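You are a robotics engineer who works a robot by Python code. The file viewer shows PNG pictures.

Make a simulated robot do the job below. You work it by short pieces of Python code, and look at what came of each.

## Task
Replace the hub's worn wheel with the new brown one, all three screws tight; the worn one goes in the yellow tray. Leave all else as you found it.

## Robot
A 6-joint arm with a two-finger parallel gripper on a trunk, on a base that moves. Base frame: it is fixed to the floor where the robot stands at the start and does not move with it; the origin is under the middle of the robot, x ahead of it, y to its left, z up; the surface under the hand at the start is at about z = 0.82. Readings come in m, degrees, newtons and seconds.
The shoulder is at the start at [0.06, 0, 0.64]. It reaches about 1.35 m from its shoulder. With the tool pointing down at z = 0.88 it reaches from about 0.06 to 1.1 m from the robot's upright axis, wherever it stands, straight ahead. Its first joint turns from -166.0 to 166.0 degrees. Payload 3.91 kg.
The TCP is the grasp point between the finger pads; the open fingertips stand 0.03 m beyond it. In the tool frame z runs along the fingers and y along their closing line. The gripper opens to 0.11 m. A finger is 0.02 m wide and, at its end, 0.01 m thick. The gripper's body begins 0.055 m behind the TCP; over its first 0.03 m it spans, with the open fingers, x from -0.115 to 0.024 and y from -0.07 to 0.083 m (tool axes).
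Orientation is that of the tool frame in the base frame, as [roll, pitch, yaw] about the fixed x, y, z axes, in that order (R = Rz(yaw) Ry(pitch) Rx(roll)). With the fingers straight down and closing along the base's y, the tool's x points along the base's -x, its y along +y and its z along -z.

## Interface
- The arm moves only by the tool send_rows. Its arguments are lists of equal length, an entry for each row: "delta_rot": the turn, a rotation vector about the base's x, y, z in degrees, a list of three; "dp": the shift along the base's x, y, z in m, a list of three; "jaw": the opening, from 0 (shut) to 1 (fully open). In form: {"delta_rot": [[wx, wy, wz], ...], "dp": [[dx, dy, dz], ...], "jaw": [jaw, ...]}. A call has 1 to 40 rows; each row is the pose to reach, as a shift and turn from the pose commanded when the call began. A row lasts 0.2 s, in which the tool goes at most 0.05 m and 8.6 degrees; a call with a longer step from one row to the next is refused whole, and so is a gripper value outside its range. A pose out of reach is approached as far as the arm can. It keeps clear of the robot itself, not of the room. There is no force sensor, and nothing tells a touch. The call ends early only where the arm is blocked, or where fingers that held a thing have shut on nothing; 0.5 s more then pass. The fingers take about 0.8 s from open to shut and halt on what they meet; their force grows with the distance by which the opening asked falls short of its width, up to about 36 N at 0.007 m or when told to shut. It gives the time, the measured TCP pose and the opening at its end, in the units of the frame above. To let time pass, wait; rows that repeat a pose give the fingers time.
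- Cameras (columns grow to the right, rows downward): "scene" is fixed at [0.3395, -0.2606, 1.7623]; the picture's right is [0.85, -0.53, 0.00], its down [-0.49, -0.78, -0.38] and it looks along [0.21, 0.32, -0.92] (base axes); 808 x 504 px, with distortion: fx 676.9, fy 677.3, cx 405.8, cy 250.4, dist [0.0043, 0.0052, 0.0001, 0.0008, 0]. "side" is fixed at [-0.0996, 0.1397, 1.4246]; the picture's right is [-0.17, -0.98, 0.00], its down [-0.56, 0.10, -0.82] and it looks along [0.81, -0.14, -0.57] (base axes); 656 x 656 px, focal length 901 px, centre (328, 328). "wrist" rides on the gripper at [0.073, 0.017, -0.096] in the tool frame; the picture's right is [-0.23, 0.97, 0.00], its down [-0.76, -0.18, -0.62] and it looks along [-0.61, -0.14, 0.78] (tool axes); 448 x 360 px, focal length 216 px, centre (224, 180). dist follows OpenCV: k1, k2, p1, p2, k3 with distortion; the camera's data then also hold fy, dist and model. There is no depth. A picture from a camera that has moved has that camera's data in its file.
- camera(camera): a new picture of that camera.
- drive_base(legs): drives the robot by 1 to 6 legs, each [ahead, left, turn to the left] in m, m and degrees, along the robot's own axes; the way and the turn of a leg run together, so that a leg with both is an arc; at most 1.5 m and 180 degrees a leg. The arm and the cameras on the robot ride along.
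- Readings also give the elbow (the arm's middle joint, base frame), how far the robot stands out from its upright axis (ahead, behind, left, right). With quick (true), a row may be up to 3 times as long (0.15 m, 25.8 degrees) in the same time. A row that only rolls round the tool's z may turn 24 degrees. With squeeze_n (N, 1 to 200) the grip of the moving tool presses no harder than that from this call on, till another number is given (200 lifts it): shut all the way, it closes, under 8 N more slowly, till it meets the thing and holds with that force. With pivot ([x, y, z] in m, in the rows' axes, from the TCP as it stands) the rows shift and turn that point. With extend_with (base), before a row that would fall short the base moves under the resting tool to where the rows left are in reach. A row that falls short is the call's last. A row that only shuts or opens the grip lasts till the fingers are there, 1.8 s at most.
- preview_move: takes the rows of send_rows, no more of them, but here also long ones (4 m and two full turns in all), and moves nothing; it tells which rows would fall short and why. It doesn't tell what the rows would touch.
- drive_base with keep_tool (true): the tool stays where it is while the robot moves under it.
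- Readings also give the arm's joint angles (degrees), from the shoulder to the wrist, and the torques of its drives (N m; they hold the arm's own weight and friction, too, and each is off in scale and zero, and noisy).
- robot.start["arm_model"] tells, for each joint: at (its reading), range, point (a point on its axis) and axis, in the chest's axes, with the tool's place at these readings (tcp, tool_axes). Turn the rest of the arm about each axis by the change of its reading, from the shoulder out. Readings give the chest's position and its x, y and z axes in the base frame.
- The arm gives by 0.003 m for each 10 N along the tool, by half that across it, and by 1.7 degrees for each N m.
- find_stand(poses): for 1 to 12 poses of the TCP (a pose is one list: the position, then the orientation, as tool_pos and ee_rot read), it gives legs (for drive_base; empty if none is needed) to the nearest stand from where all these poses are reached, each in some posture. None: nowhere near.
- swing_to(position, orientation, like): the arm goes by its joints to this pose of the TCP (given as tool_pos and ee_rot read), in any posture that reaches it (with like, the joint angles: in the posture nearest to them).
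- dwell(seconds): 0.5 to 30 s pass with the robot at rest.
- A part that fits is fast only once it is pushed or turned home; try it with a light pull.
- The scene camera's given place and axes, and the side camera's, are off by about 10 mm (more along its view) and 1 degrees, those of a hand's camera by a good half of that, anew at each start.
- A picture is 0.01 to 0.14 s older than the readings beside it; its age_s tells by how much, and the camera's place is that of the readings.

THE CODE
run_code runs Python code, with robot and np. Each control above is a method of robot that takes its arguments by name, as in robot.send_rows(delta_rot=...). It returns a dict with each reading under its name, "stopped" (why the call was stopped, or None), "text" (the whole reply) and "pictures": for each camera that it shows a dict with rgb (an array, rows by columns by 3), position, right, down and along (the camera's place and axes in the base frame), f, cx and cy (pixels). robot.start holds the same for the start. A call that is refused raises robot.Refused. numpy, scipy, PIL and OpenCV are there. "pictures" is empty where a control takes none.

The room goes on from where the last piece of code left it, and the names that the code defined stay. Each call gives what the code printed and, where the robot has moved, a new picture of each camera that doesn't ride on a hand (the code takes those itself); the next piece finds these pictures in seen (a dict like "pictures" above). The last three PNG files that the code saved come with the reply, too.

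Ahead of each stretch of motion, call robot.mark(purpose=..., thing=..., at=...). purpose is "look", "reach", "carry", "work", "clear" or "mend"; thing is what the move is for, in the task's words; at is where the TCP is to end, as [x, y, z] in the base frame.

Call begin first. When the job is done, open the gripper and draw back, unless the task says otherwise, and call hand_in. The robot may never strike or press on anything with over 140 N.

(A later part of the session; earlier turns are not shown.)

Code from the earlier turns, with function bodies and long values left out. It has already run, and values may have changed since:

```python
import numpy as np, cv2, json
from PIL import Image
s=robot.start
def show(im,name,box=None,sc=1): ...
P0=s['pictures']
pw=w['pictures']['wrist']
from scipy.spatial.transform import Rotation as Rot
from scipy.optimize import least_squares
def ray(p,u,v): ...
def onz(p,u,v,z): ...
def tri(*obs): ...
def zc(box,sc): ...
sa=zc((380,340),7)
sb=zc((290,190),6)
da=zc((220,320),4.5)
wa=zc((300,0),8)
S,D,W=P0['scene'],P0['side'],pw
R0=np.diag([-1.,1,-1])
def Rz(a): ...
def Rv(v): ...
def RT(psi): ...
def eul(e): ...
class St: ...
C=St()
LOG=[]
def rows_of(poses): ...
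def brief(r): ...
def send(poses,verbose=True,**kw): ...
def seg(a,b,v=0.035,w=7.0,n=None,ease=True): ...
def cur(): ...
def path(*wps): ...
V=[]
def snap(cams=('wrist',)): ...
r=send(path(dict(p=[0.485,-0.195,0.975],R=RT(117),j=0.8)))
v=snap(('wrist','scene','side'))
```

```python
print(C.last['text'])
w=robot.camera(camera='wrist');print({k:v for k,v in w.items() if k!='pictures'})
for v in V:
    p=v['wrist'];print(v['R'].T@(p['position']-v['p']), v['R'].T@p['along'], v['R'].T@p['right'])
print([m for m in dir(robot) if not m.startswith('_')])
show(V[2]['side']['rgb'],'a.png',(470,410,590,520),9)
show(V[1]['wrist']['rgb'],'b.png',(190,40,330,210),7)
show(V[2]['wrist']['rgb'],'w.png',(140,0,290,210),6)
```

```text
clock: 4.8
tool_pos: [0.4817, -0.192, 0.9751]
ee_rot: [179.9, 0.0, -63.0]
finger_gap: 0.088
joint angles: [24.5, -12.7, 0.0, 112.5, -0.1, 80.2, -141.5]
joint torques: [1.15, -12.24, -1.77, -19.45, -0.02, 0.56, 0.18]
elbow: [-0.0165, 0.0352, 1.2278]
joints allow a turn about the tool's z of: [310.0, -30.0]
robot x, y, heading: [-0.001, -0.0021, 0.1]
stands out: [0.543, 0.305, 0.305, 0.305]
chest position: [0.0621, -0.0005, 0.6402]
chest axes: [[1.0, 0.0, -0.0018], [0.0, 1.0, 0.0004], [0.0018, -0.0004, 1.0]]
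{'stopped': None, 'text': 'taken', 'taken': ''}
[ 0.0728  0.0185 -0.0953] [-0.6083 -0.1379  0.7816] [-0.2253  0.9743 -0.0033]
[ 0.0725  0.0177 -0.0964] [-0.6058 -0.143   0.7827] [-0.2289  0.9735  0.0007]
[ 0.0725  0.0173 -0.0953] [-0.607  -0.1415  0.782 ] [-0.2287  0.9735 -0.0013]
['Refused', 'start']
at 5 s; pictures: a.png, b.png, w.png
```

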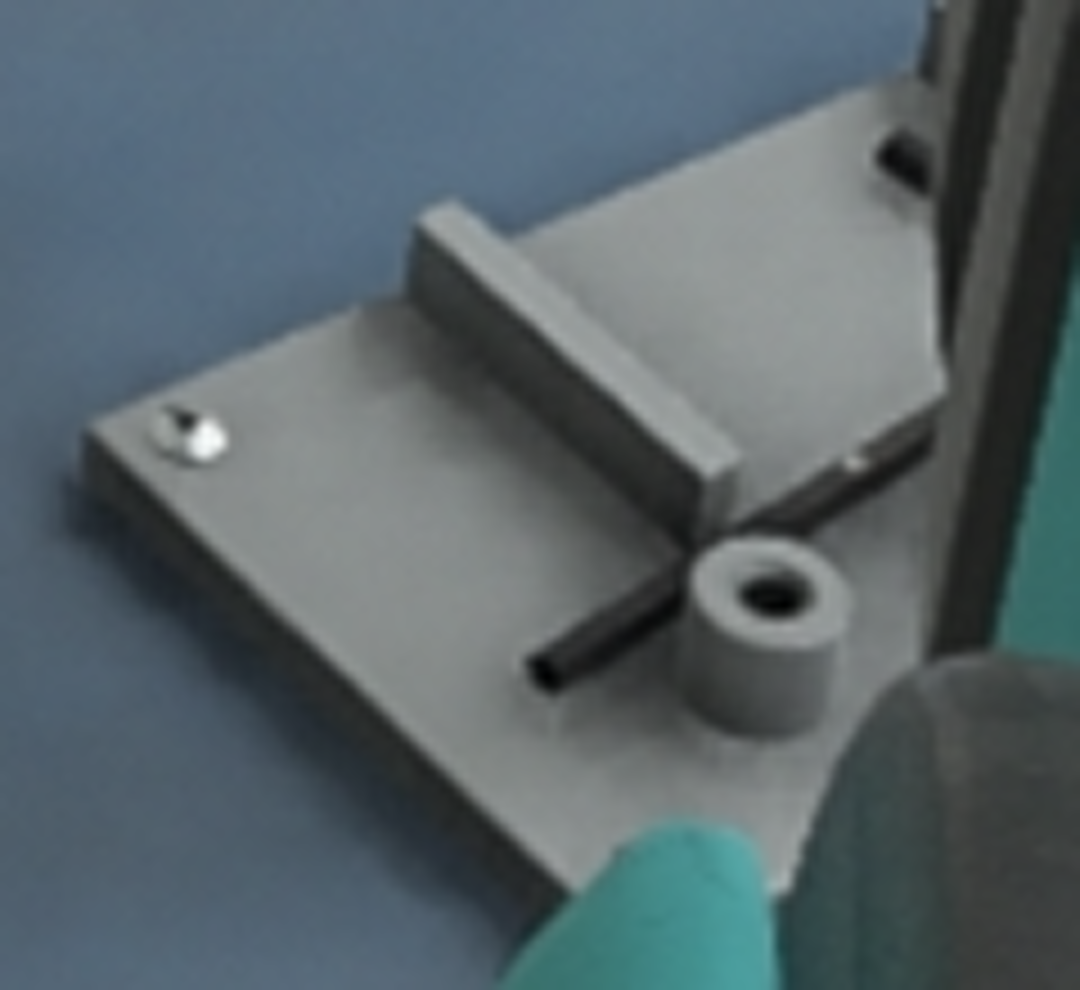

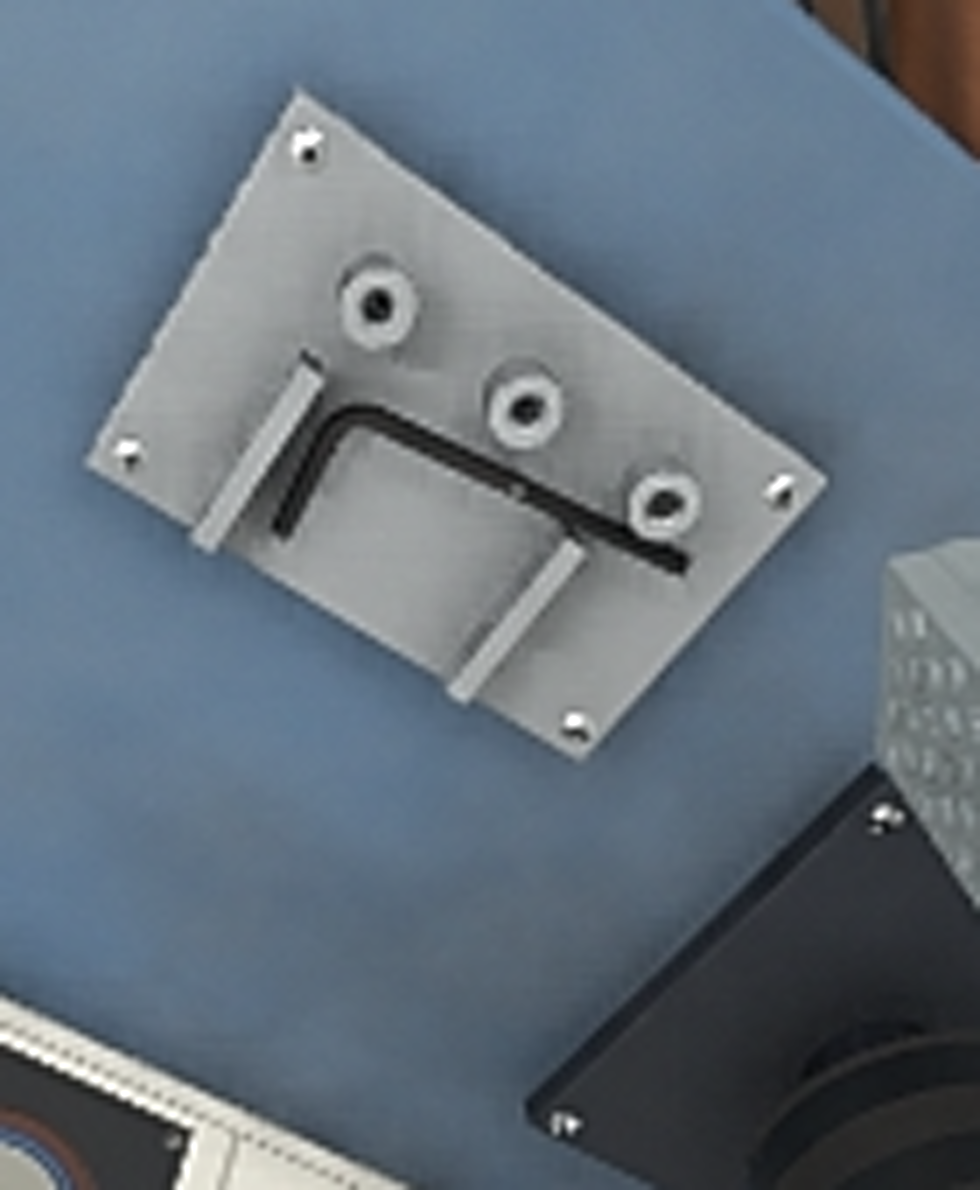

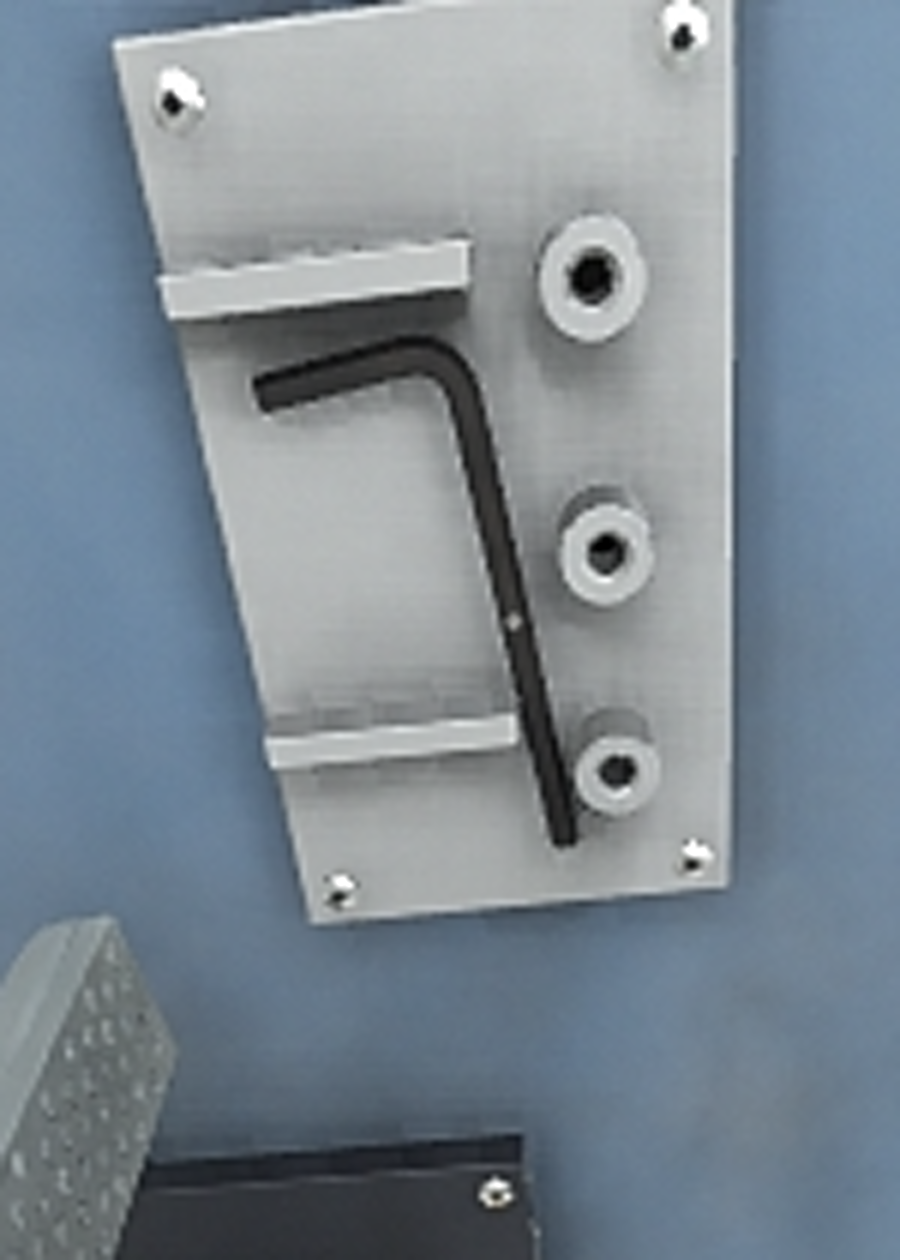

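```python
def camR(p): 
    M=np.array([p['right'],p['down'],p['along']]).T
    U,_,Vt=np.linalg.svd(M);return U@Vt
def mk(p,pos,Rm):
    q=dict(p);q['position']=pos;q['right'],q['down'],q['along']=Rm.T;q['Rm']=Rm;return q
def proj(p,X):
    X=np.atleast_2d(X);Rm=p['Rm'] if 'Rm' in p else camR(p)
    c=(X-p['position'])@Rm;x=c[:,0]/c[:,2];y=c[:,1]/c[:,2]
    if 'dist' in p:
        k1,k2,p1,p2,k3=p['dist'];r2=x*x+y*y;f=1+k1*r2+k2*r2*r2
        x,y=x*f+2*p1*x*y+p2*(r2+2*x*x),y*f+p1*(r2+2*y*y)+2*p2*x*y
    return np.c_[p['f']*x+p['cx'],p.get('fy',p['f'])*y+p['cy']]
z1=zc((190,40),7);z2=zc((140,0),6);ds=zc((470,410),9);f25=zc((0,0),2.5)
OBS={
'A':{'S':sa(427,131),'D':ds(85,428),1:z1(584,762),2:z2(312,924)},
'B':{'S':sa(1033,597),0:wa(236,600),1:z1(86,463),2:z2(114,41)},
'C':{1:z1(299,88),0:wa(77,95),'S':(490,477)},
'Dd':{'S':sa(157,482),'D':ds(640,963),1:z1(828,480),2:z2(729,887)},
'b1':{'S':sa(699,749),0:wa(374,96),1:z1(379,308),2:z2(594,279)},
'b2':{'S':sa(531,617),1:z1(526,410),2:z2(607,554)},
'b3':{'S':sa(367,487),'D':ds(772,592),1:z1(665,504),2:z2(618,773)},
'H1':{'S':sb(565,908),'D':da(955,826),1:z1(884,816),2:z2(495,1192)},
'H2':{'S':sb(902,496),1:z1(565,1124)},
'H3':{'S':sb(141,580),'D':da(367,1088)},
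's1':{'S':sb(449,307),'D':da(461,216)},'s2':{'S':sb(539,273),'D':da(462,150)},'s3':{'S':sb(523,361),'D':da(560,182)},
'cBR':{'S':(587,336),'D':(497,334),1:f25(415,428)},'cBL':{'S':(366,176),'D':(153,455)},'cTL':{'S':(431.5,2),'D':(64.5,151.5)},'cTR':{'S':(713.5,178),'D':(437,75)},
'kmark':{'S':sa(528,513),'D':ds(855,462),1:z1(518,490),2:z2(514,621)},
'kshort':{'S':sa(806,488),0:wa(493,387),1:z1(282,535),2:z2(259,396),'D':ds(890,150)},
'klong':{'S':sa(323,391),1:z1(688,566),2:z2(566,846),'D':ds(541,672)},
}
names=list(OBS)
HP0=np.mean([v['R'].T@(v['wrist']['position']-v['p']) for v in V],0)
HR0=Rot.from_matrix([v['R'].T@camR(v['wrist']) for v in V]).mean().as_matrix()
print(HP0)
def unpack(x):
    cams={'S':mk(S,S['position']+x[0:3]*1e-3,Rv(x[3:6])@camR(S)),'D':mk(D,D['position']+x[6:9]*1e-3,Rv(x[9:12])@camR(D))}
    for i in range(3):
        v=V[i];w=v['wrist'];e=x[18+6*i:24+6*i]
        cams[i]=mk(w,w['position']+v['R']@x[12:15]*1e-3+e[:3]*1e-3,Rv(e[3:])@camR(w)@Rv(x[15:18]))
    return cams,x[36:].reshape(-1,3)*1e-3
sig=np.r_[[12]*3,[1]*3,[12]*3,[1]*3,[5]*3,[.6]*3,([.6]*3+[.1]*3)*3]
def res(x):
    cams,X=unpack(x);r=[x[:36]/sig]
    for n,Xi in zip(names,X):
        for c,uv in OBS[n].items(): r.append((proj(cams[c],Xi)[0]-uv)/(0.4 if n[0] not in 'ck' else 0.8))
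    g=dict(zip(names,X))
    r.append(np.array([g['A'][2]-g['B'][2],g['A'][2]-g['C'][2],g['A'][2]-g['Dd'][2],g['b1'][2]-g['b2'][2],g['b3'][2]-g['b2'][2],g['H1'][2]-g['H2'][2],g['H1'][2]-g['H3'][2],g['cBR'][2]-g['cBL'][2],g['cTR'][2]-g['cTL'][2]])/1e-4)
    return np.concatenate(r)
c0,_=unpack(np.zeros(39))
x0=np.r_[np.zeros(36),np.array([tri(*[(c0[c],*uv) for c,uv in OBS[n].items()])[0] for n in names]).ravel()*1e3]
o=least_squares(res,x0,loss='soft_l1');sd=np.sqrt(np.diag(np.linalg.inv(o.jac.T@o.jac)))
print(o.cost);print(o.x[:36].reshape(-1,6));print(sd[:18].reshape(-1,6))
CAM,X=unpack(o.x);G=dict(zip(names,X));xBA=o.x.copy()
for n,Xi,e in zip(names,X,sd[36:].reshape(-1,3)):print(n,Xi,e.round(1))
show(V[2]['wrist']['rgb'],'a.png',(110,130,200,220),10)
show(V[2]['wrist']['rgb'],'b.png',(280,105,370,195),10)
```

```text
[ 0.0726  0.0178 -0.0957]
11.263105992499607
[[ -1.6229 -10.0871  13.6731  -0.4052  -0.2935   0.0394]
 [  0.5873  -2.4394   0.7684   0.4228   0.2176   0.1181]
 [ -0.8936  -1.9882   1.87     0.0062   0.0024  -0.1893]
 [ -0.081   -0.1341  -0.0774  -0.0277   0.0179  -0.0023]
 [ -0.0147   0.3215  -0.0807   0.0488   0.0134  -0.0125]
 [  0.0989  -0.1302   0.1356  -0.0123  -0.0141   0.0191]]
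[[6.9945 5.7072 8.1865 0.3408 0.4323 0.4226]
 [6.4226 6.6386 6.5669 0.2191 0.3467 0.436 ]
 [1.8349 2.1618 5.0428 0.3076 0.375  0.3706]]
A [ 0.5057 -0.1107  0.83  ] [1.8 2.2 6.1]
B [ 0.5557 -0.2505  0.83  ] [1.6 1.4 6.1]
C [ 0.4727 -0.2803  0.83  ] [1.  1.  6.1]
Dd [ 0.4223 -0.141   0.83  ] [1.4 1.9 6.1]
b1 [ 0.4818 -0.2403  0.8443] [1.1 1.2 6.1]
b2 [ 0.4685 -0.2031  0.8443] [1.2 1.4 6.1]
b3 [ 0.4552 -0.1658  0.8443] [1.3 1.7 6.1]
H1 [ 0.4501 -0.0485  0.8354] [2.  2.8 6.1]
H2 [ 0.5753 -0.0031  0.8354] [2.8 3.3 6.1]
H3 [0.405  0.0766 0.8354] [2.9 4.  6.1]
s1 [0.4813 0.0443 0.9771] [2.9 3.7 5.5]
s2 [0.5016 0.0407 0.9769] [3.  3.7 5.6]
s3 [0.488  0.0248 0.9774] [2.8 3.5 5.5]
cBR [ 0.7034 -0.1956  0.8266] [3.2 2.5 6.7]
cBL [0.5679 0.1976 0.8266] [4.3 5.3 6.7]
cTL [0.709  0.2461 1.0852] [5.8 6.1 5.9]
cTR [ 0.8441 -0.1458  1.0852] [5.2 3.9 5.9]
kmark [ 0.4801 -0.1858  0.836 ] [1.4 1.6 6.2]
kshort [ 0.5295 -0.2103  0.833 ] [1.6 1.6 6.3]
klong [ 0.4587 -0.1438  0.8338] [1.6 2.  6.2]
at 5 s; pictures: a.png, b.png
```

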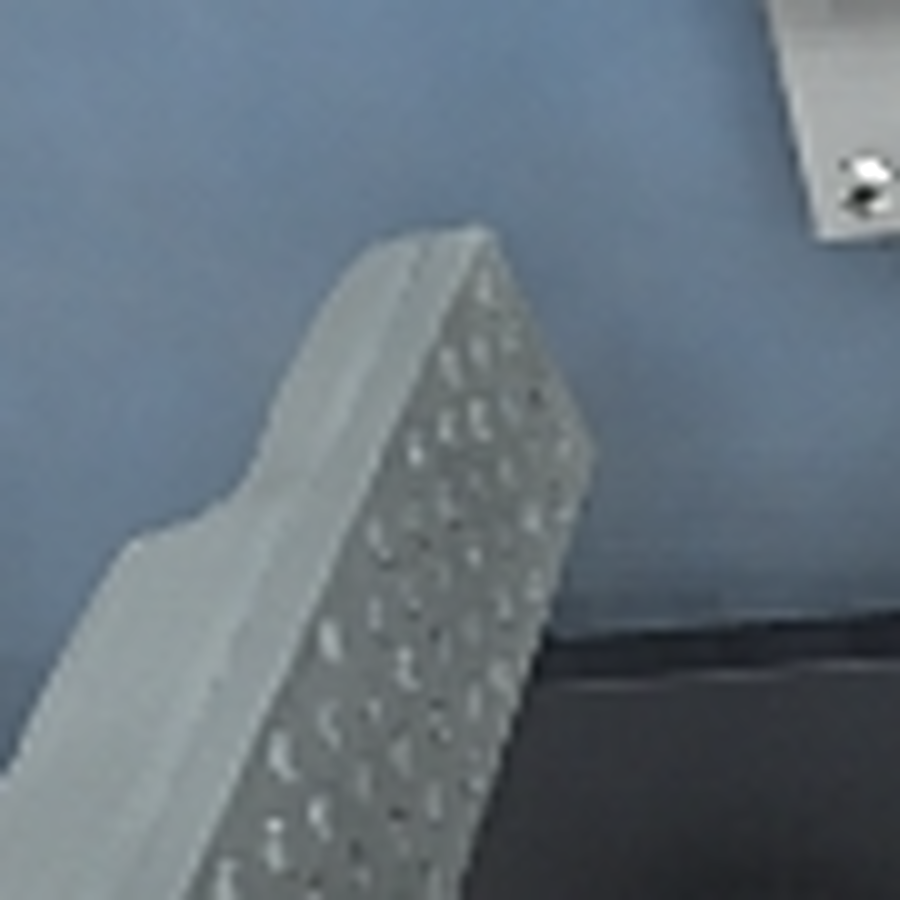

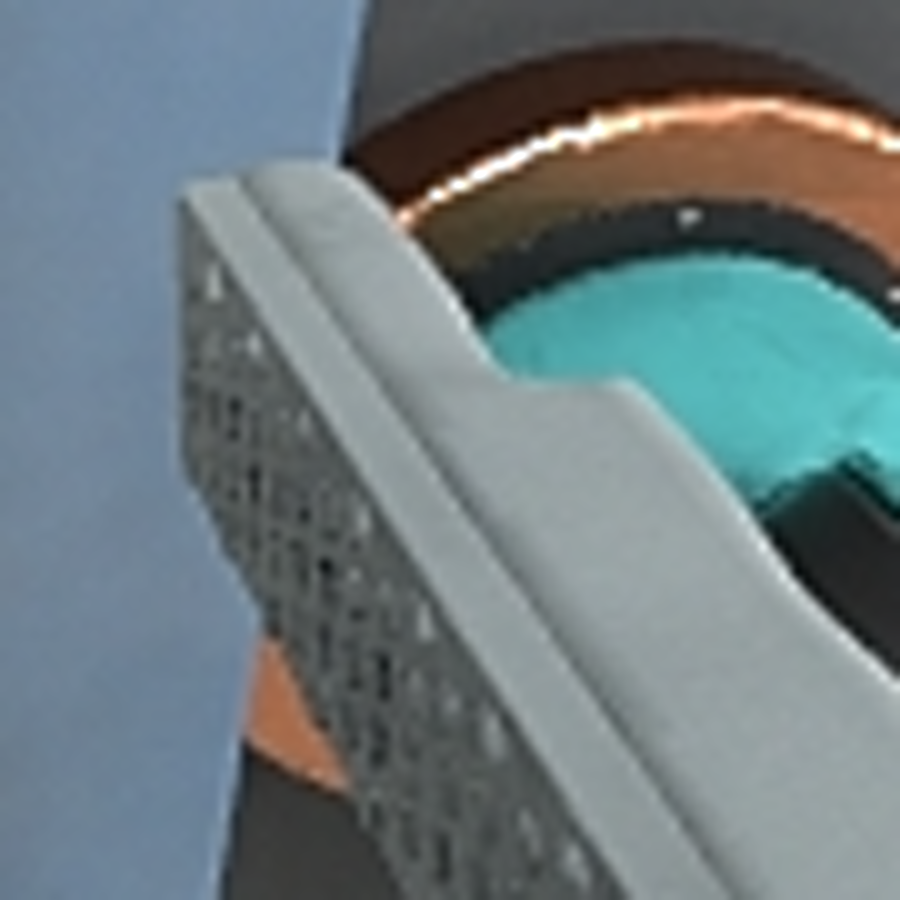

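```python
show(V[1]['wrist']['rgb'],'a.png',(90,135,180,225),10)
show(V[1]['wrist']['rgb'],'b.png',(300,100,390,190),10)
def rect(p,ctr,ex,half,sc,z=None,ey=None):
    # top-down rectified view; ex = world direction of image right
    ex=np.array(ex,float)
    if ey is None: ey=np.array([ex[1],-ex[0],0])
    hx,hy=half if hasattr(half,'__len__') else (half,half)
    a,b=np.meshgrid(np.arange(-hx,hx,1e-3/sc),np.arange(-hy,hy,1e-3/sc))
    X=np.array(ctr)+a[...,None]*ex+b[...,None]*ey
    uv=proj(p,X.reshape(-1,3)).reshape(a.shape+(2,)).astype(np.float32)
    return cv2.remap(p['rgb'],uv[...,0],uv[...,1],cv2.INTER_CUBIC)
HP=HP0+xBA[12:15]*1e-3;HR=HR0@Rv(xBA[15:18])
tc=mk(V[2]['wrist'],HP,HR)
def ony(p,u,v,y):
    o,d=ray(p,u,v); return o+d*(y-o[1])/d[1]
l=zc((110,130),10);rr=zc((280,105),10)
for uv in [l(490,228),l(596,455),rr(180,188),rr(183,470)]: print(onz(tc,*uv,0.03))
ex=G['B']-G['A'];ex/=np.linalg.norm(ex);print(np.degrees(np.arctan2(ex[1],ex[0])))
Image.fromarray(rect(CAM[2],np.r_[(G['A']+G['C'])[:2]/2,0.833],ex,(0.085,0.055),7)).save('w.png')
```

```text
[ 0.0083 -0.0436  0.03  ]
[-0.011  -0.0439  0.03  ]
[0.0084 0.0469 0.03  ]
[-0.0118  0.0467  0.03  ]
-70.33532520400341
at 5 s; pictures: a.png, b.png, w.png
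```

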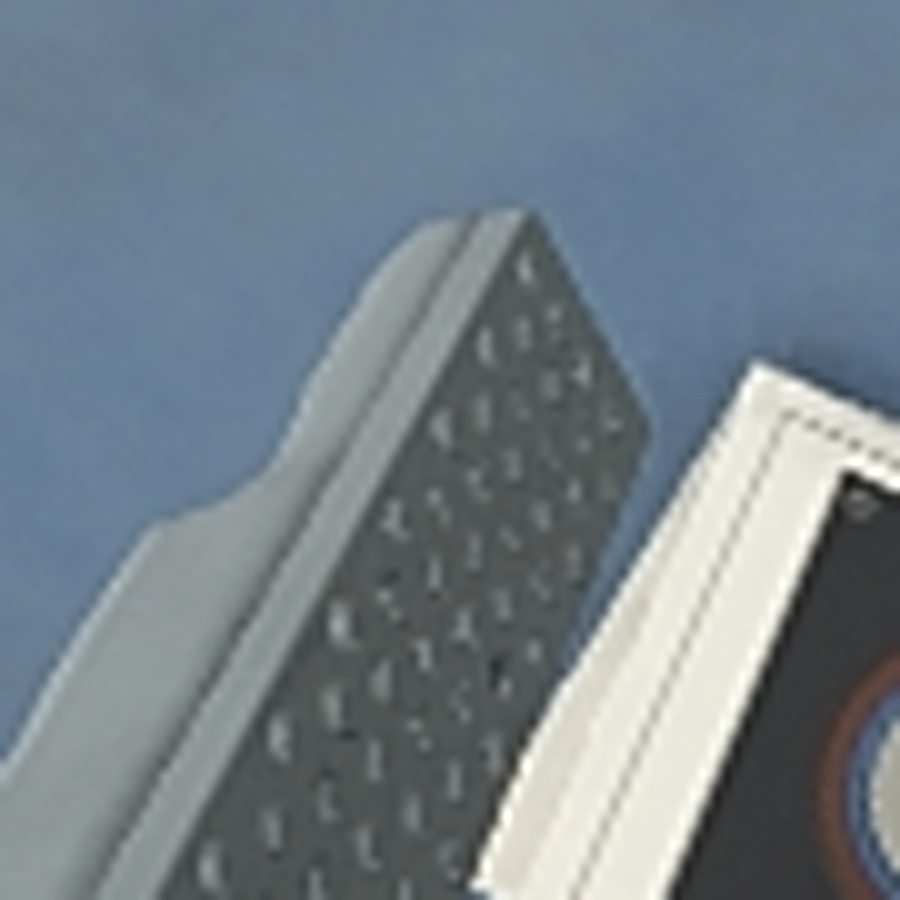

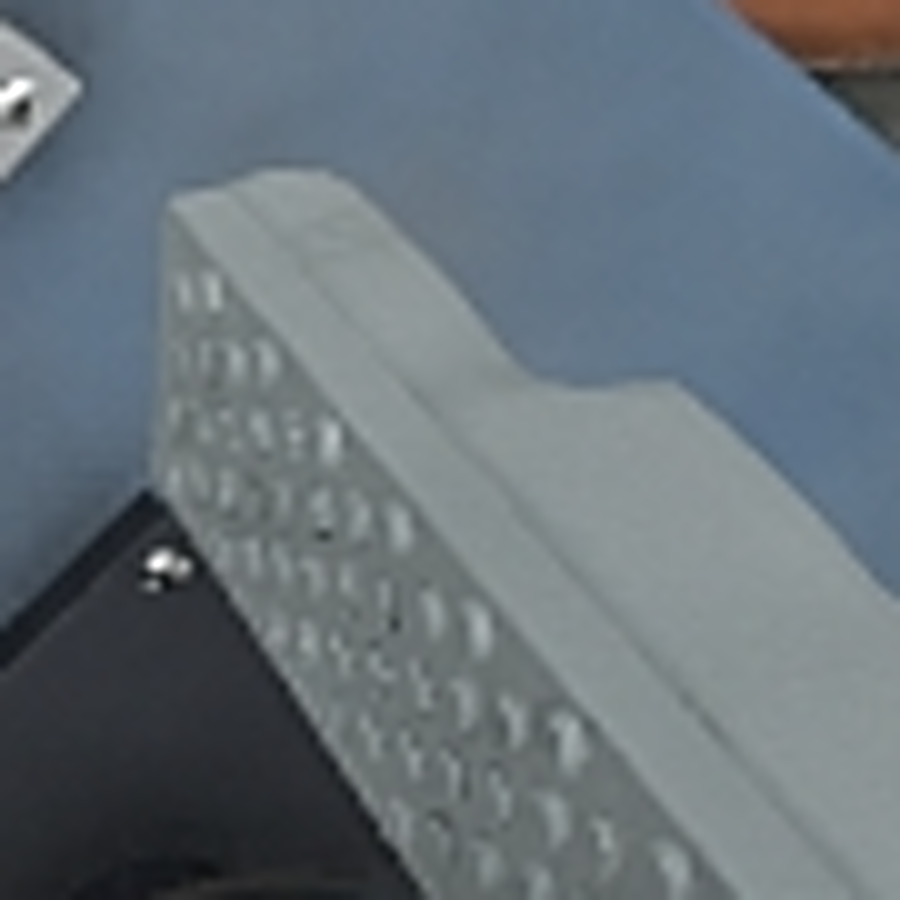

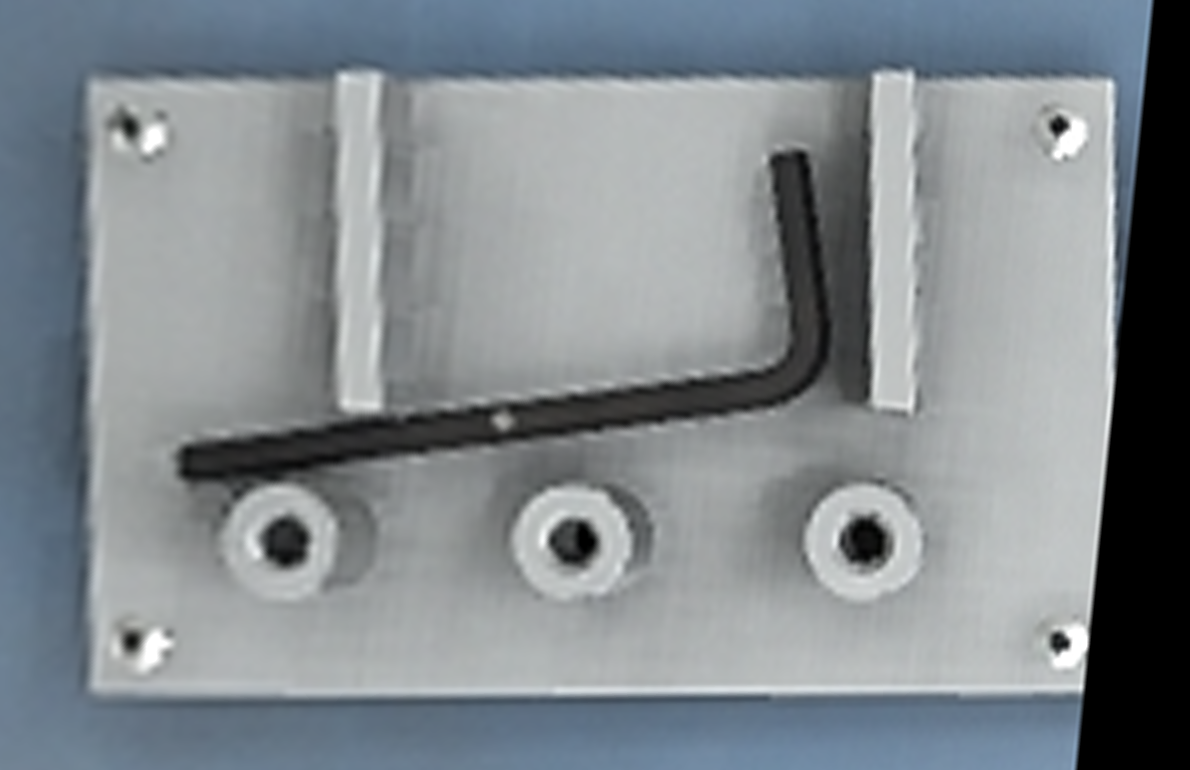

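```python
from scipy.ndimage import map_coordinates, gaussian_filter
l1=zc((90,135),10);r1=zc((300,100),10)
FT=[(0.088,1,-1,l(490,226)),(0.088,-1,-1,l(598,455)),(0.088,1,1,rr(178,186)),(0.088,-1,1,rr(181,470)),
    (0.11,1,-1,l1(533,206)),(0.11,-1,-1,l1(656,430)),(0.11,1,1,r1(166,198)),(0.11,-1,1,r1(154,487))]
def res2(x):
    e=x[-2:];r=res(x[:-2]);cams,X=unpack(x[:-2]);g=dict(zip(names,X))
    t=mk(pw,HP0+x[12:15]*1e-3,HR0@Rv(x[15:18]))
    rf=[(proj(t,[sx*(0.01+e[0]*1e-3),sy*(gp/2+e[1]*1e-3),0.03])[0]-uv)/0.4 for gp,sx,sy,uv in FT]
    return np.r_[r,np.concatenate(rf),e/[1,0.2]]
o=least_squares(res2,np.r_[xBA,0,0],loss='soft_l1');sd=np.sqrt(np.diag(np.linalg.inv(o.jac.T@o.jac)))
print(o.cost,o.x[-2:]);print(o.x[:36].reshape(-1,6));print(sd[:18].reshape(-1,6));print(o.fun[-18:-2].reshape(-1,2)*.4)
```

```text
15.216503785644862 [-0.2006  0.0461]
[[ -0.307  -10.3521  18.4291  -0.3863  -0.1837   0.3077]
 [ -5.6521   0.3993   1.9557   0.4083   0.2723   0.3445]
 [ -0.6475  -4.8772   4.6777  -0.0808   0.4332  -0.2359]
 [  0.1474   0.0277  -0.0047   0.004   -0.0197  -0.0167]
 [ -0.148    0.3091  -0.0457   0.0437   0.0322  -0.006 ]
 [  0.014   -0.3221   0.0203  -0.0359  -0.0088   0.016 ]]
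[[6.9708 5.5616 6.2345 0.3337 0.4233 0.2294]
 [5.6863 5.141  5.0897 0.2154 0.3451 0.272 ]
 [0.6156 0.6893 0.5092 0.1911 0.2525 0.1103]]
[[-0.1122 -0.276 ]
 [ 0.367   0.2417]
 [-0.2247  0.2365]
 [-0.1185 -0.3504]
 [-0.1084 -0.0518]
 [-0.0151  0.4903]
 [ 0.1029  0.1075]
 [ 0.0659 -0.3461]]
at 5 s; pictures: none, as the robot has not moved
```

```python
xBA=o.x[:-2].copy();CAM,X=unpack(xBA);G=dict(zip(names,X))
for n in names:print(n,G[n])
HP=HP0+xBA[12:15]*1e-3;HR=HR0@Rv(xBA[15:18])
def wcam(v):
    # wrist camera from the readings (mean of tool reading and camera data)
    w=v['wrist'];Rt=Rot.from_matrix([v['R'],camR(w)@HR0.T]).mean().as_matrix()
    pt=(v['p']+w['position']-Rt@HP0)/2
    c=mk(w,pt+Rt@HP,Rt@HR);c['pt']=pt;c['Rt']=Rt;return c
def tcam(v): return mk(v['wrist'],HP,HR)
def fixc(n,pic): return mk(pic,CAM[n]['position'],CAM[n]['Rm'])
def line(a,b,n=20,m=0.05): t=np.linspace(m,1-m,n)[:,None];return np.array(a)*(1-t)+np.array(b)*t
def circ(c,r,a0=0,a1=360,n=36,Rm=np.eye(3)):
    t=np.radians(np.linspace(a0,a1,n,endpoint=False));return np.array(c)+(r*np.c_[np.cos(t),np.sin(t),0*t])@Rm.T
def edges(img,uv,rng,pol=0,thr=4):
    t=np.gradient(uv,axis=0);t/=np.linalg.norm(t,axis=1)[:,None]+1e-9;nr=np.c_[t[:,1],-t[:,0]]
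    ss=np.arange(-rng-1,rng+1.01,0.125);P=uv[:,None]+ss[None,:,None]*nr[:,None]
    pr=np.stack([map_coordinates(img[...,k],[P[...,1],P[...,0]],order=3,mode='nearest',prefilter=False) for k in range(3)],-1)
    g=(pr[:,8:]-pr[:,:-8]);ss=ss[4:-4]
    m=np.linalg.norm(g,axis=2)/1.73 if pol==0 else pol*g.mean(2)
    k=m.argmax(1);st=m.max(1)
    ok=(k>1)&(k<len(ss)-2)&(st>thr)&(uv[:,0]>2)&(uv[:,1]>2)&(uv[:,0]<img.shape[1]-3)&(uv[:,1]<img.shape[0]-3)
    return uv+ss[k][:,None]*nr,nr,ok,st
def efit(model,x0,prior=None,rngs=(3,2,1.2,1.0),sg=0.3,verbose=True,ds=1e-3):
    # model(x)-> list of (cam,points3d,pol[,mask])
    x=np.array(x0,float);cache={}
    for rng in rngs:
        E=[]
        for it in model(x):
            c,Pt,pol=it[:3];key=id(c['rgb'])
            if key not in cache: cache[key]=c['rgb'].astype(float)
            uv=proj(c,Pt);e=list(edges(cache[key],uv,rng,pol))
            if len(it)>3 and it[3] is not None: e[2]=e[2]&it[3](uv)
            E.append(e)
        def f(x):
            r=[(((proj(it[0],it[1])-e[0])*e[1]).sum(1)*np.minimum(1,e[3]/15))[e[2]]/sg for it,e in zip(model(x),E)]
            if prior is not None: r.append(np.tile(prior(x)/4,16))
            return np.concatenate(r)
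        def J(x):
            f0=f(x);return np.array([(f(x+np.eye(len(x))[i]*ds)-f0)/ds for i in range(len(x))]).T
        o=least_squares(f,x,jac=J,loss='cauchy',max_nfev=15);x=o.x
    sd=np.sqrt(np.diag(np.linalg.pinv(o.jac.T@o.jac)));n=sum(e[2].sum() for e in E)
    if verbose: print('n',n,'med px',round(np.median(abs(o.fun[:n]))*sg,3))
    efit.sd=sd;efit.E=E
    return x
def overlay(items,cam,name,box=None,sc=4,col=(255,0,0)):
    im=cam['rgb'];box=box or (0,0,im.shape[1],im.shape[0])
    a=np.ascontiguousarray(cv2.resize(im[box[1]:box[3],box[0]:box[2]],None,fx=sc,fy=sc,interpolation=cv2.INTER_CUBIC))
    for it in items:
        if it[0]['rgb'] is not im: continue
        uv=proj(it[0],it[1])
        if len(it)>3 and it[3] is not None: uv=uv[it[3](uv)]
        for u,v_ in (uv-box[:2]+.5)*sc-.5: cv2.circle(a,(int(round(u)),int(round(v_))),1,col,-1)
    if name: Image.fromarray(a).save(name)
    return a
# rack frame: origin at middle socket, on plate top
ang=np.degrees(np.arctan2(*(G['B']-G['A']+G['C']-G['Dd'])[[1,0]]));RK=Rz(ang);OK_=np.r_[G['b2'][:2],G['A'][2]]
for n in ['A','B','C','Dd','b1','b3','kmark','kshort','klong']: print(n,((G[n]-OK_)@RK*1e3).round(1))
im=rect(CAM[2],OK_+[0,0,0.0025],RK[:,0],(0.085,0.07),7);Image.fromarray(im).save('w.png')
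im=rect(CAM[1],OK_+[0,0,0.0025],RK[:,0],(0.085,0.07),7);Image.fromarray(im).save('a.png')
print(ang,OK_)
```

```text
A [ 0.5062 -0.1082  0.8246]
B [ 0.5573 -0.2492  0.8246]
C [ 0.4736 -0.2799  0.8245]
Dd [ 0.422  -0.1391  0.8246]
b1 [ 0.4827 -0.2393  0.8389]
b2 [ 0.4691 -0.2018  0.8389]
b3 [ 0.4555 -0.164   0.8389]
H1 [ 0.4497 -0.0455  0.8301]
H2 [0.576  0.0008 0.8301]
H3 [0.4036 0.0806 0.8301]
s1 [0.4811 0.0483 0.9731]
s2 [0.5017 0.0448 0.9728]
s3 [0.4879 0.0287 0.9733]
cBR [ 0.706  -0.1931  0.821 ]
cBL [0.5677 0.2036 0.821 ]
cTL [0.7105 0.2532 1.082 ]
cTR [ 0.8485 -0.1423  1.082 ]
kmark [ 0.4807 -0.1842  0.8305]
kshort [ 0.5307 -0.2087  0.8275]
klong [ 0.4588 -0.1418  0.8283]
A [-75.3  66.9   0. ]
B [74.8 66.6  0. ]
C [ 74.9 -22.6  -0. ]
Dd [-75.  -22.8   0. ]
b1 [39.9 -0.1 14.3]
b3 [-40.1   0.1  14.3]
kmark [-12.6  16.9   5.9]
kshort [27.6 55.5  2.9]
klong [-59.8  10.9   3.8]
-69.97695286709782 [ 0.4691 -0.2018  0.8246]
at 5 s; pictures: w.png, a.png
```

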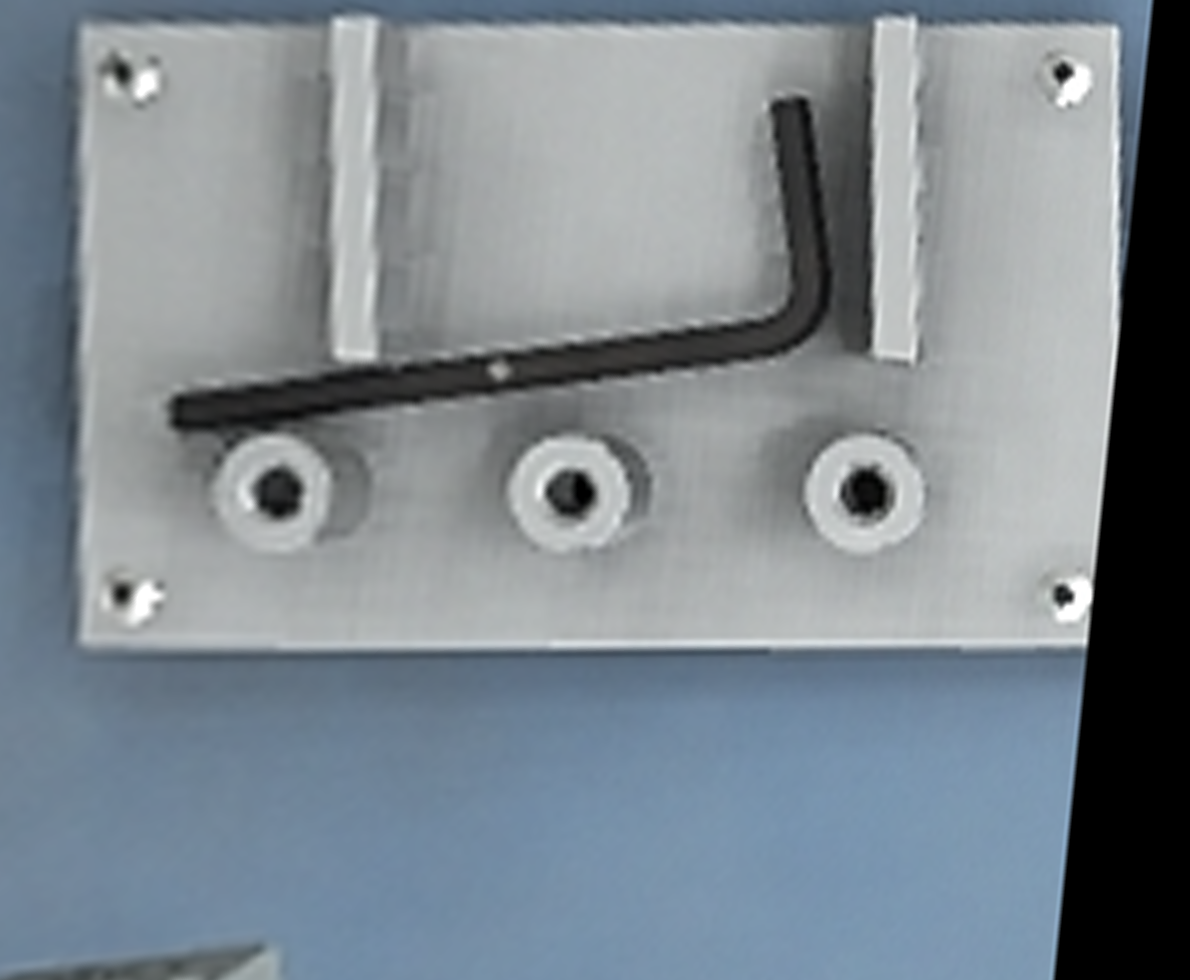

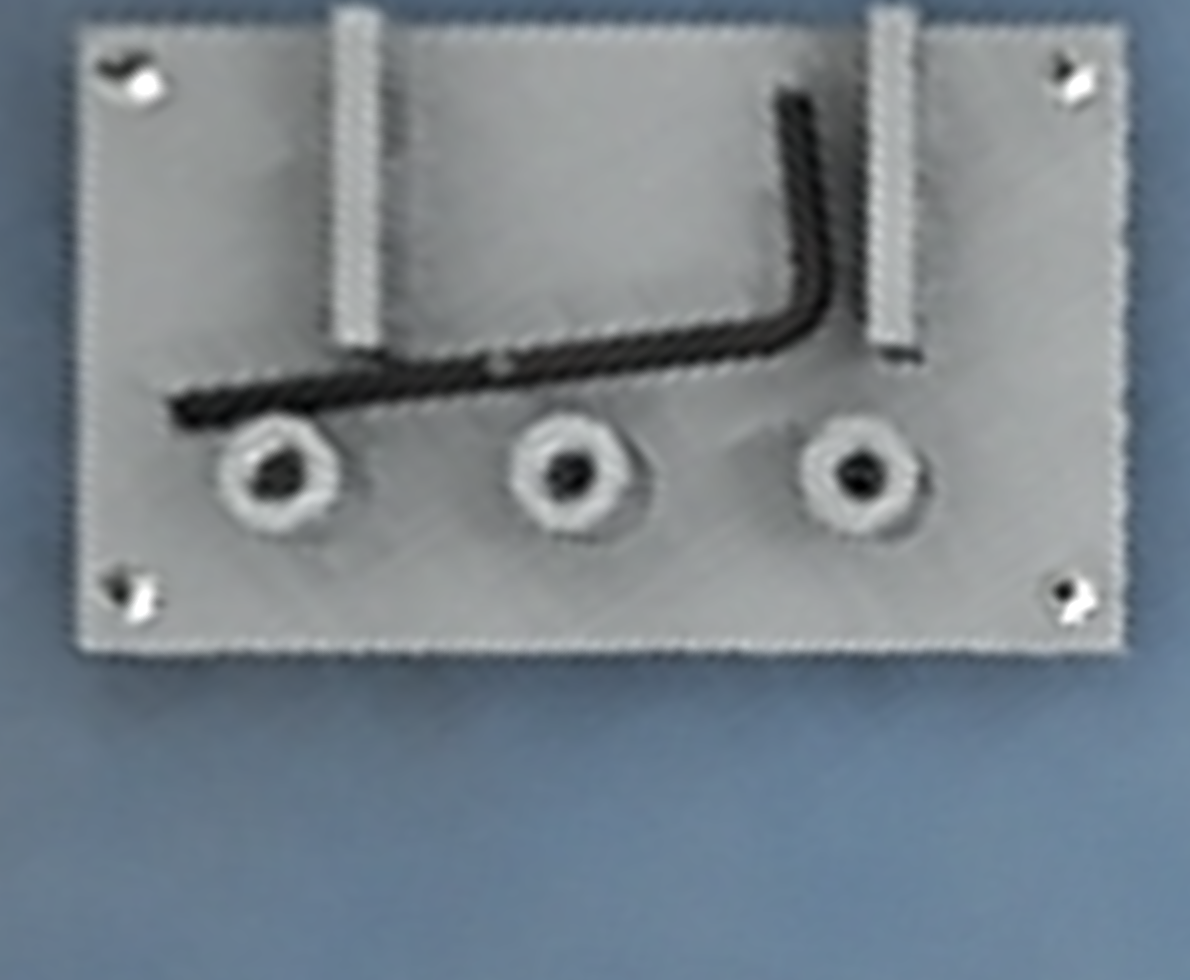

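```python
def RW(x,y,z): return OK_+RK@np.array([x,y,z])*1e-3
ka=7.66;ku=np.array([np.cos(np.radians(ka)),np.sin(np.radians(ka))])
KG=np.array([32.0,23.5])-17*ku
PSK=ang+ka+180;print(PSK,KG)
OFF=np.array([-0.003,0.0028,0.0])
tgt=RW(*KG,20+30)
r=send(path(dict(p=tgt-OFF,R=RT(PSK),j=0.1,n=6)))
v=snap(('wrist','scene','side'));c=wcam(v);print(c['pt']-tgt)
def rackmodel(c):
    it=[]
    cs=[(-75,66.8),(75,66.8),(75,-22.7),(-75,-22.7)]
    for i in range(4): it.append((c,line(RW(*cs[i],0),RW(*cs[(i+1)%4],0),40),0))
    for bx in(-40,0,40): it.append((c,circ(RW(bx,0,14.2),0.008),0))
    return it
overlay(rackmodel(c),c,'w.png',(60,0,400,250),4);
```

```text
117.68304713290217 [15.1517 21.234 ]
t 6.3 pos [0.4953, -0.2094, 0.8759] err mm [-2.   2.1  1.3] rot [179.7, 0.3, -62.6] erot [ 0.13  0.4  -0.28] gap 0.0108 stop None
   q [25.7, -8.8, 0.0, 119.6, 0.0, 69.6, -143.1] tau [0.58, -14.93, -2.22, -18.39, -0.2, 0.51, 0.19]
view 3
[ 0.0021 -0.0002  0.0012]
at 6 s; pictures: scene, side, w.png
```

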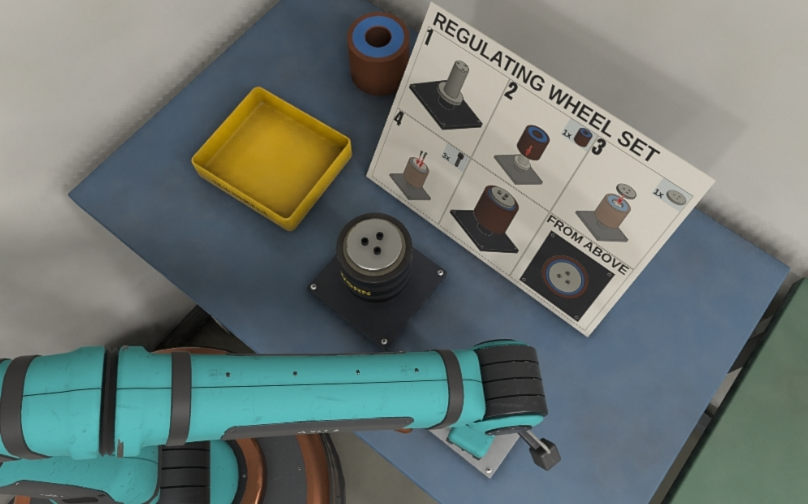

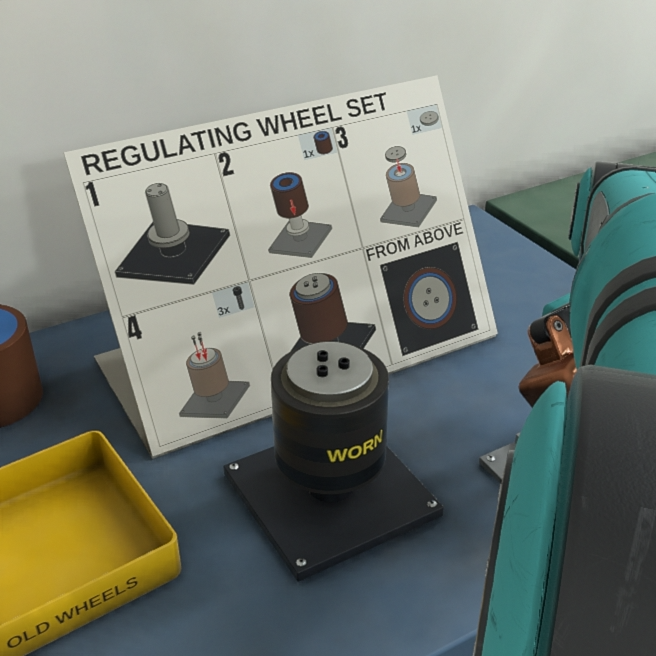

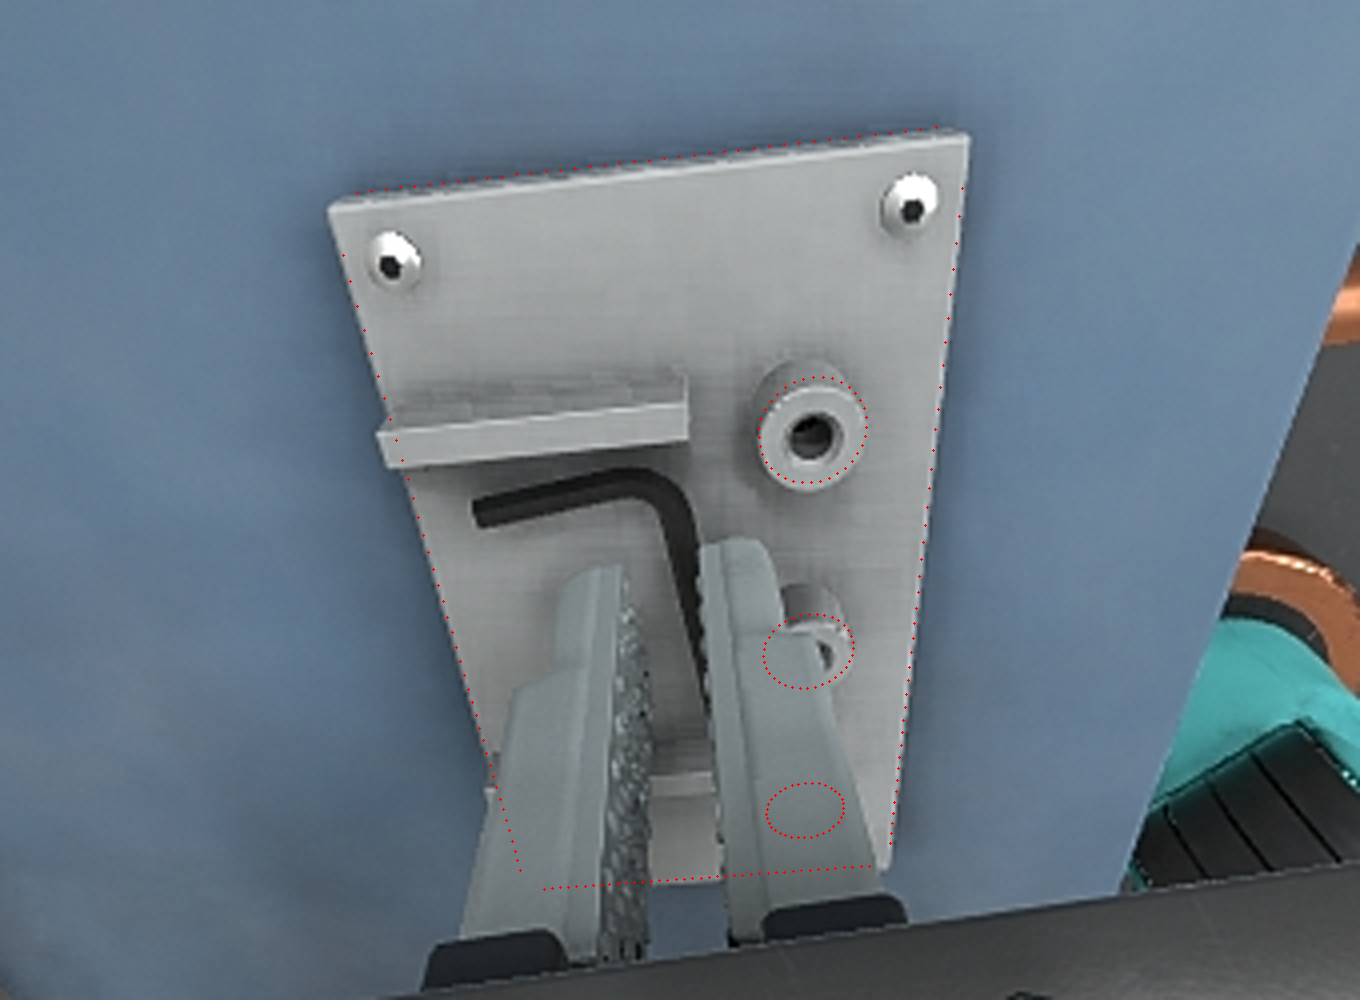

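```python
v=snap(('wrist',));print(V[3]['wrist']['position'],v['wrist']['position'],V[3]['wrist']['along'],v['wrist']['along'],V[3]['wrist']['age_s'])
print(cv2.phaseCorrelate(V[3]['wrist']['rgb'][20:130,120:320].mean(2),v['wrist']['rgb'][20:130,120:320].mean(2)))
def fmask(gap,extra=None):
    m=np.zeros((360,448),np.uint8);t=mk(pw,HP,HR)
    for sy in(-1,1):
        for z0,z1_,th in[(0.031,0.008,0.011),(0.012,-0.05,0.021)]:
            P=np.array([[x,sy*(gap/2+y),z] for x in(-.0105,.0105) for y in(0,th) for z in(z0,z1_)])
            cv2.fillConvexPoly(m,cv2.convexHull(proj(t,P).round().astype(np.int32)),1)
    cv2.fillConvexPoly(m,np.array([[0,267],[447,209],[447,359],[0,359]],np.int32),1)
    if extra is not None:
        for P in extra: cv2.fillConvexPoly(m,cv2.convexHull(proj(t,P).round().astype(np.int32)),1)
    m=cv2.dilate(m,np.ones((7,7),np.uint8))
    return lambda uv:m[np.clip(uv[:,1].round().astype(int),0,359),np.clip(uv[:,0].round().astype(int),0,447)]==0
def pert(c,e):
    pt=c['pt']+np.array(e[:3])*1e-3;Rt=Rv(e[3:6])@c['Rt'];q=mk(c,pt+Rt@HP,Rt@HR);q['pt']=pt;q['Rt']=Rt;return q
def rackmodel(c,m=None):
    it=[]
    cs=[(-75,66.8),(75,66.8),(75,-22.7),(-75,-22.7)]
    cl=(c['position']-OK_)@RK*1e3
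    out=[cl[1]>66.8,cl[0]>75,cl[1]<-22.7,cl[0]<-75]
    for i in range(4): it.append((c,line(RW(*cs[i],0),RW(*cs[(i+1)%4],0),40),0,m))
    for bx in(-40,0,40): it.append((c,circ(RW(bx,0,14.2),0.0079),0,m))
    return it
c=wcam(v);m=fmask(v['gap'])
x=efit(lambda x:rackmodel(pert(c,x),m),np.zeros(6),lambda x:x/np.array([2,2,2,.15,.15,.15]));print(x,efit.sd)
c=pert(c,x);print((c['pt']-tgt)*1e3,Rot.from_matrix(c['Rt']@C.R.T).as_rotvec(degrees=True))
tips=np.array([[sx*.0098,sy*v['gap']/2,.03] for sx in(-1,1) for sy in(-1,1)])@c['Rt'].T+c['pt']
overlay(rackmodel(c,m)+[(c,tips,0),(c,line(RW(32,23.5,2.5),RW(-60.4,11.1,2.5),40,0),0),(c,line(RW(32,23.5,2.5),RW(27.7,55.7,2.5),20,0),0)],c,'w.png',(130,20,320,230),6);
```

```text
view 4
[ 0.5157 -0.2813  0.971 ] [ 0.5157 -0.2813  0.971 ] [-0.1607  0.6062 -0.779 ] [-0.1607  0.6062 -0.779 ] 0.038
((-0.007160382643732532, 0.011290817784924911), 0.996689769377371)
n 119 med px 0.224
[ 0.3842 -0.9495 -0.9909 -0.0058  0.015  -0.1248] [0.1195 0.0977 0.1289 0.1176 0.1147 0.0606]
[ 2.4687 -1.1001  0.24  ] [ 0.146   0.452  -0.4071]
at 6 s; pictures: w.png
```

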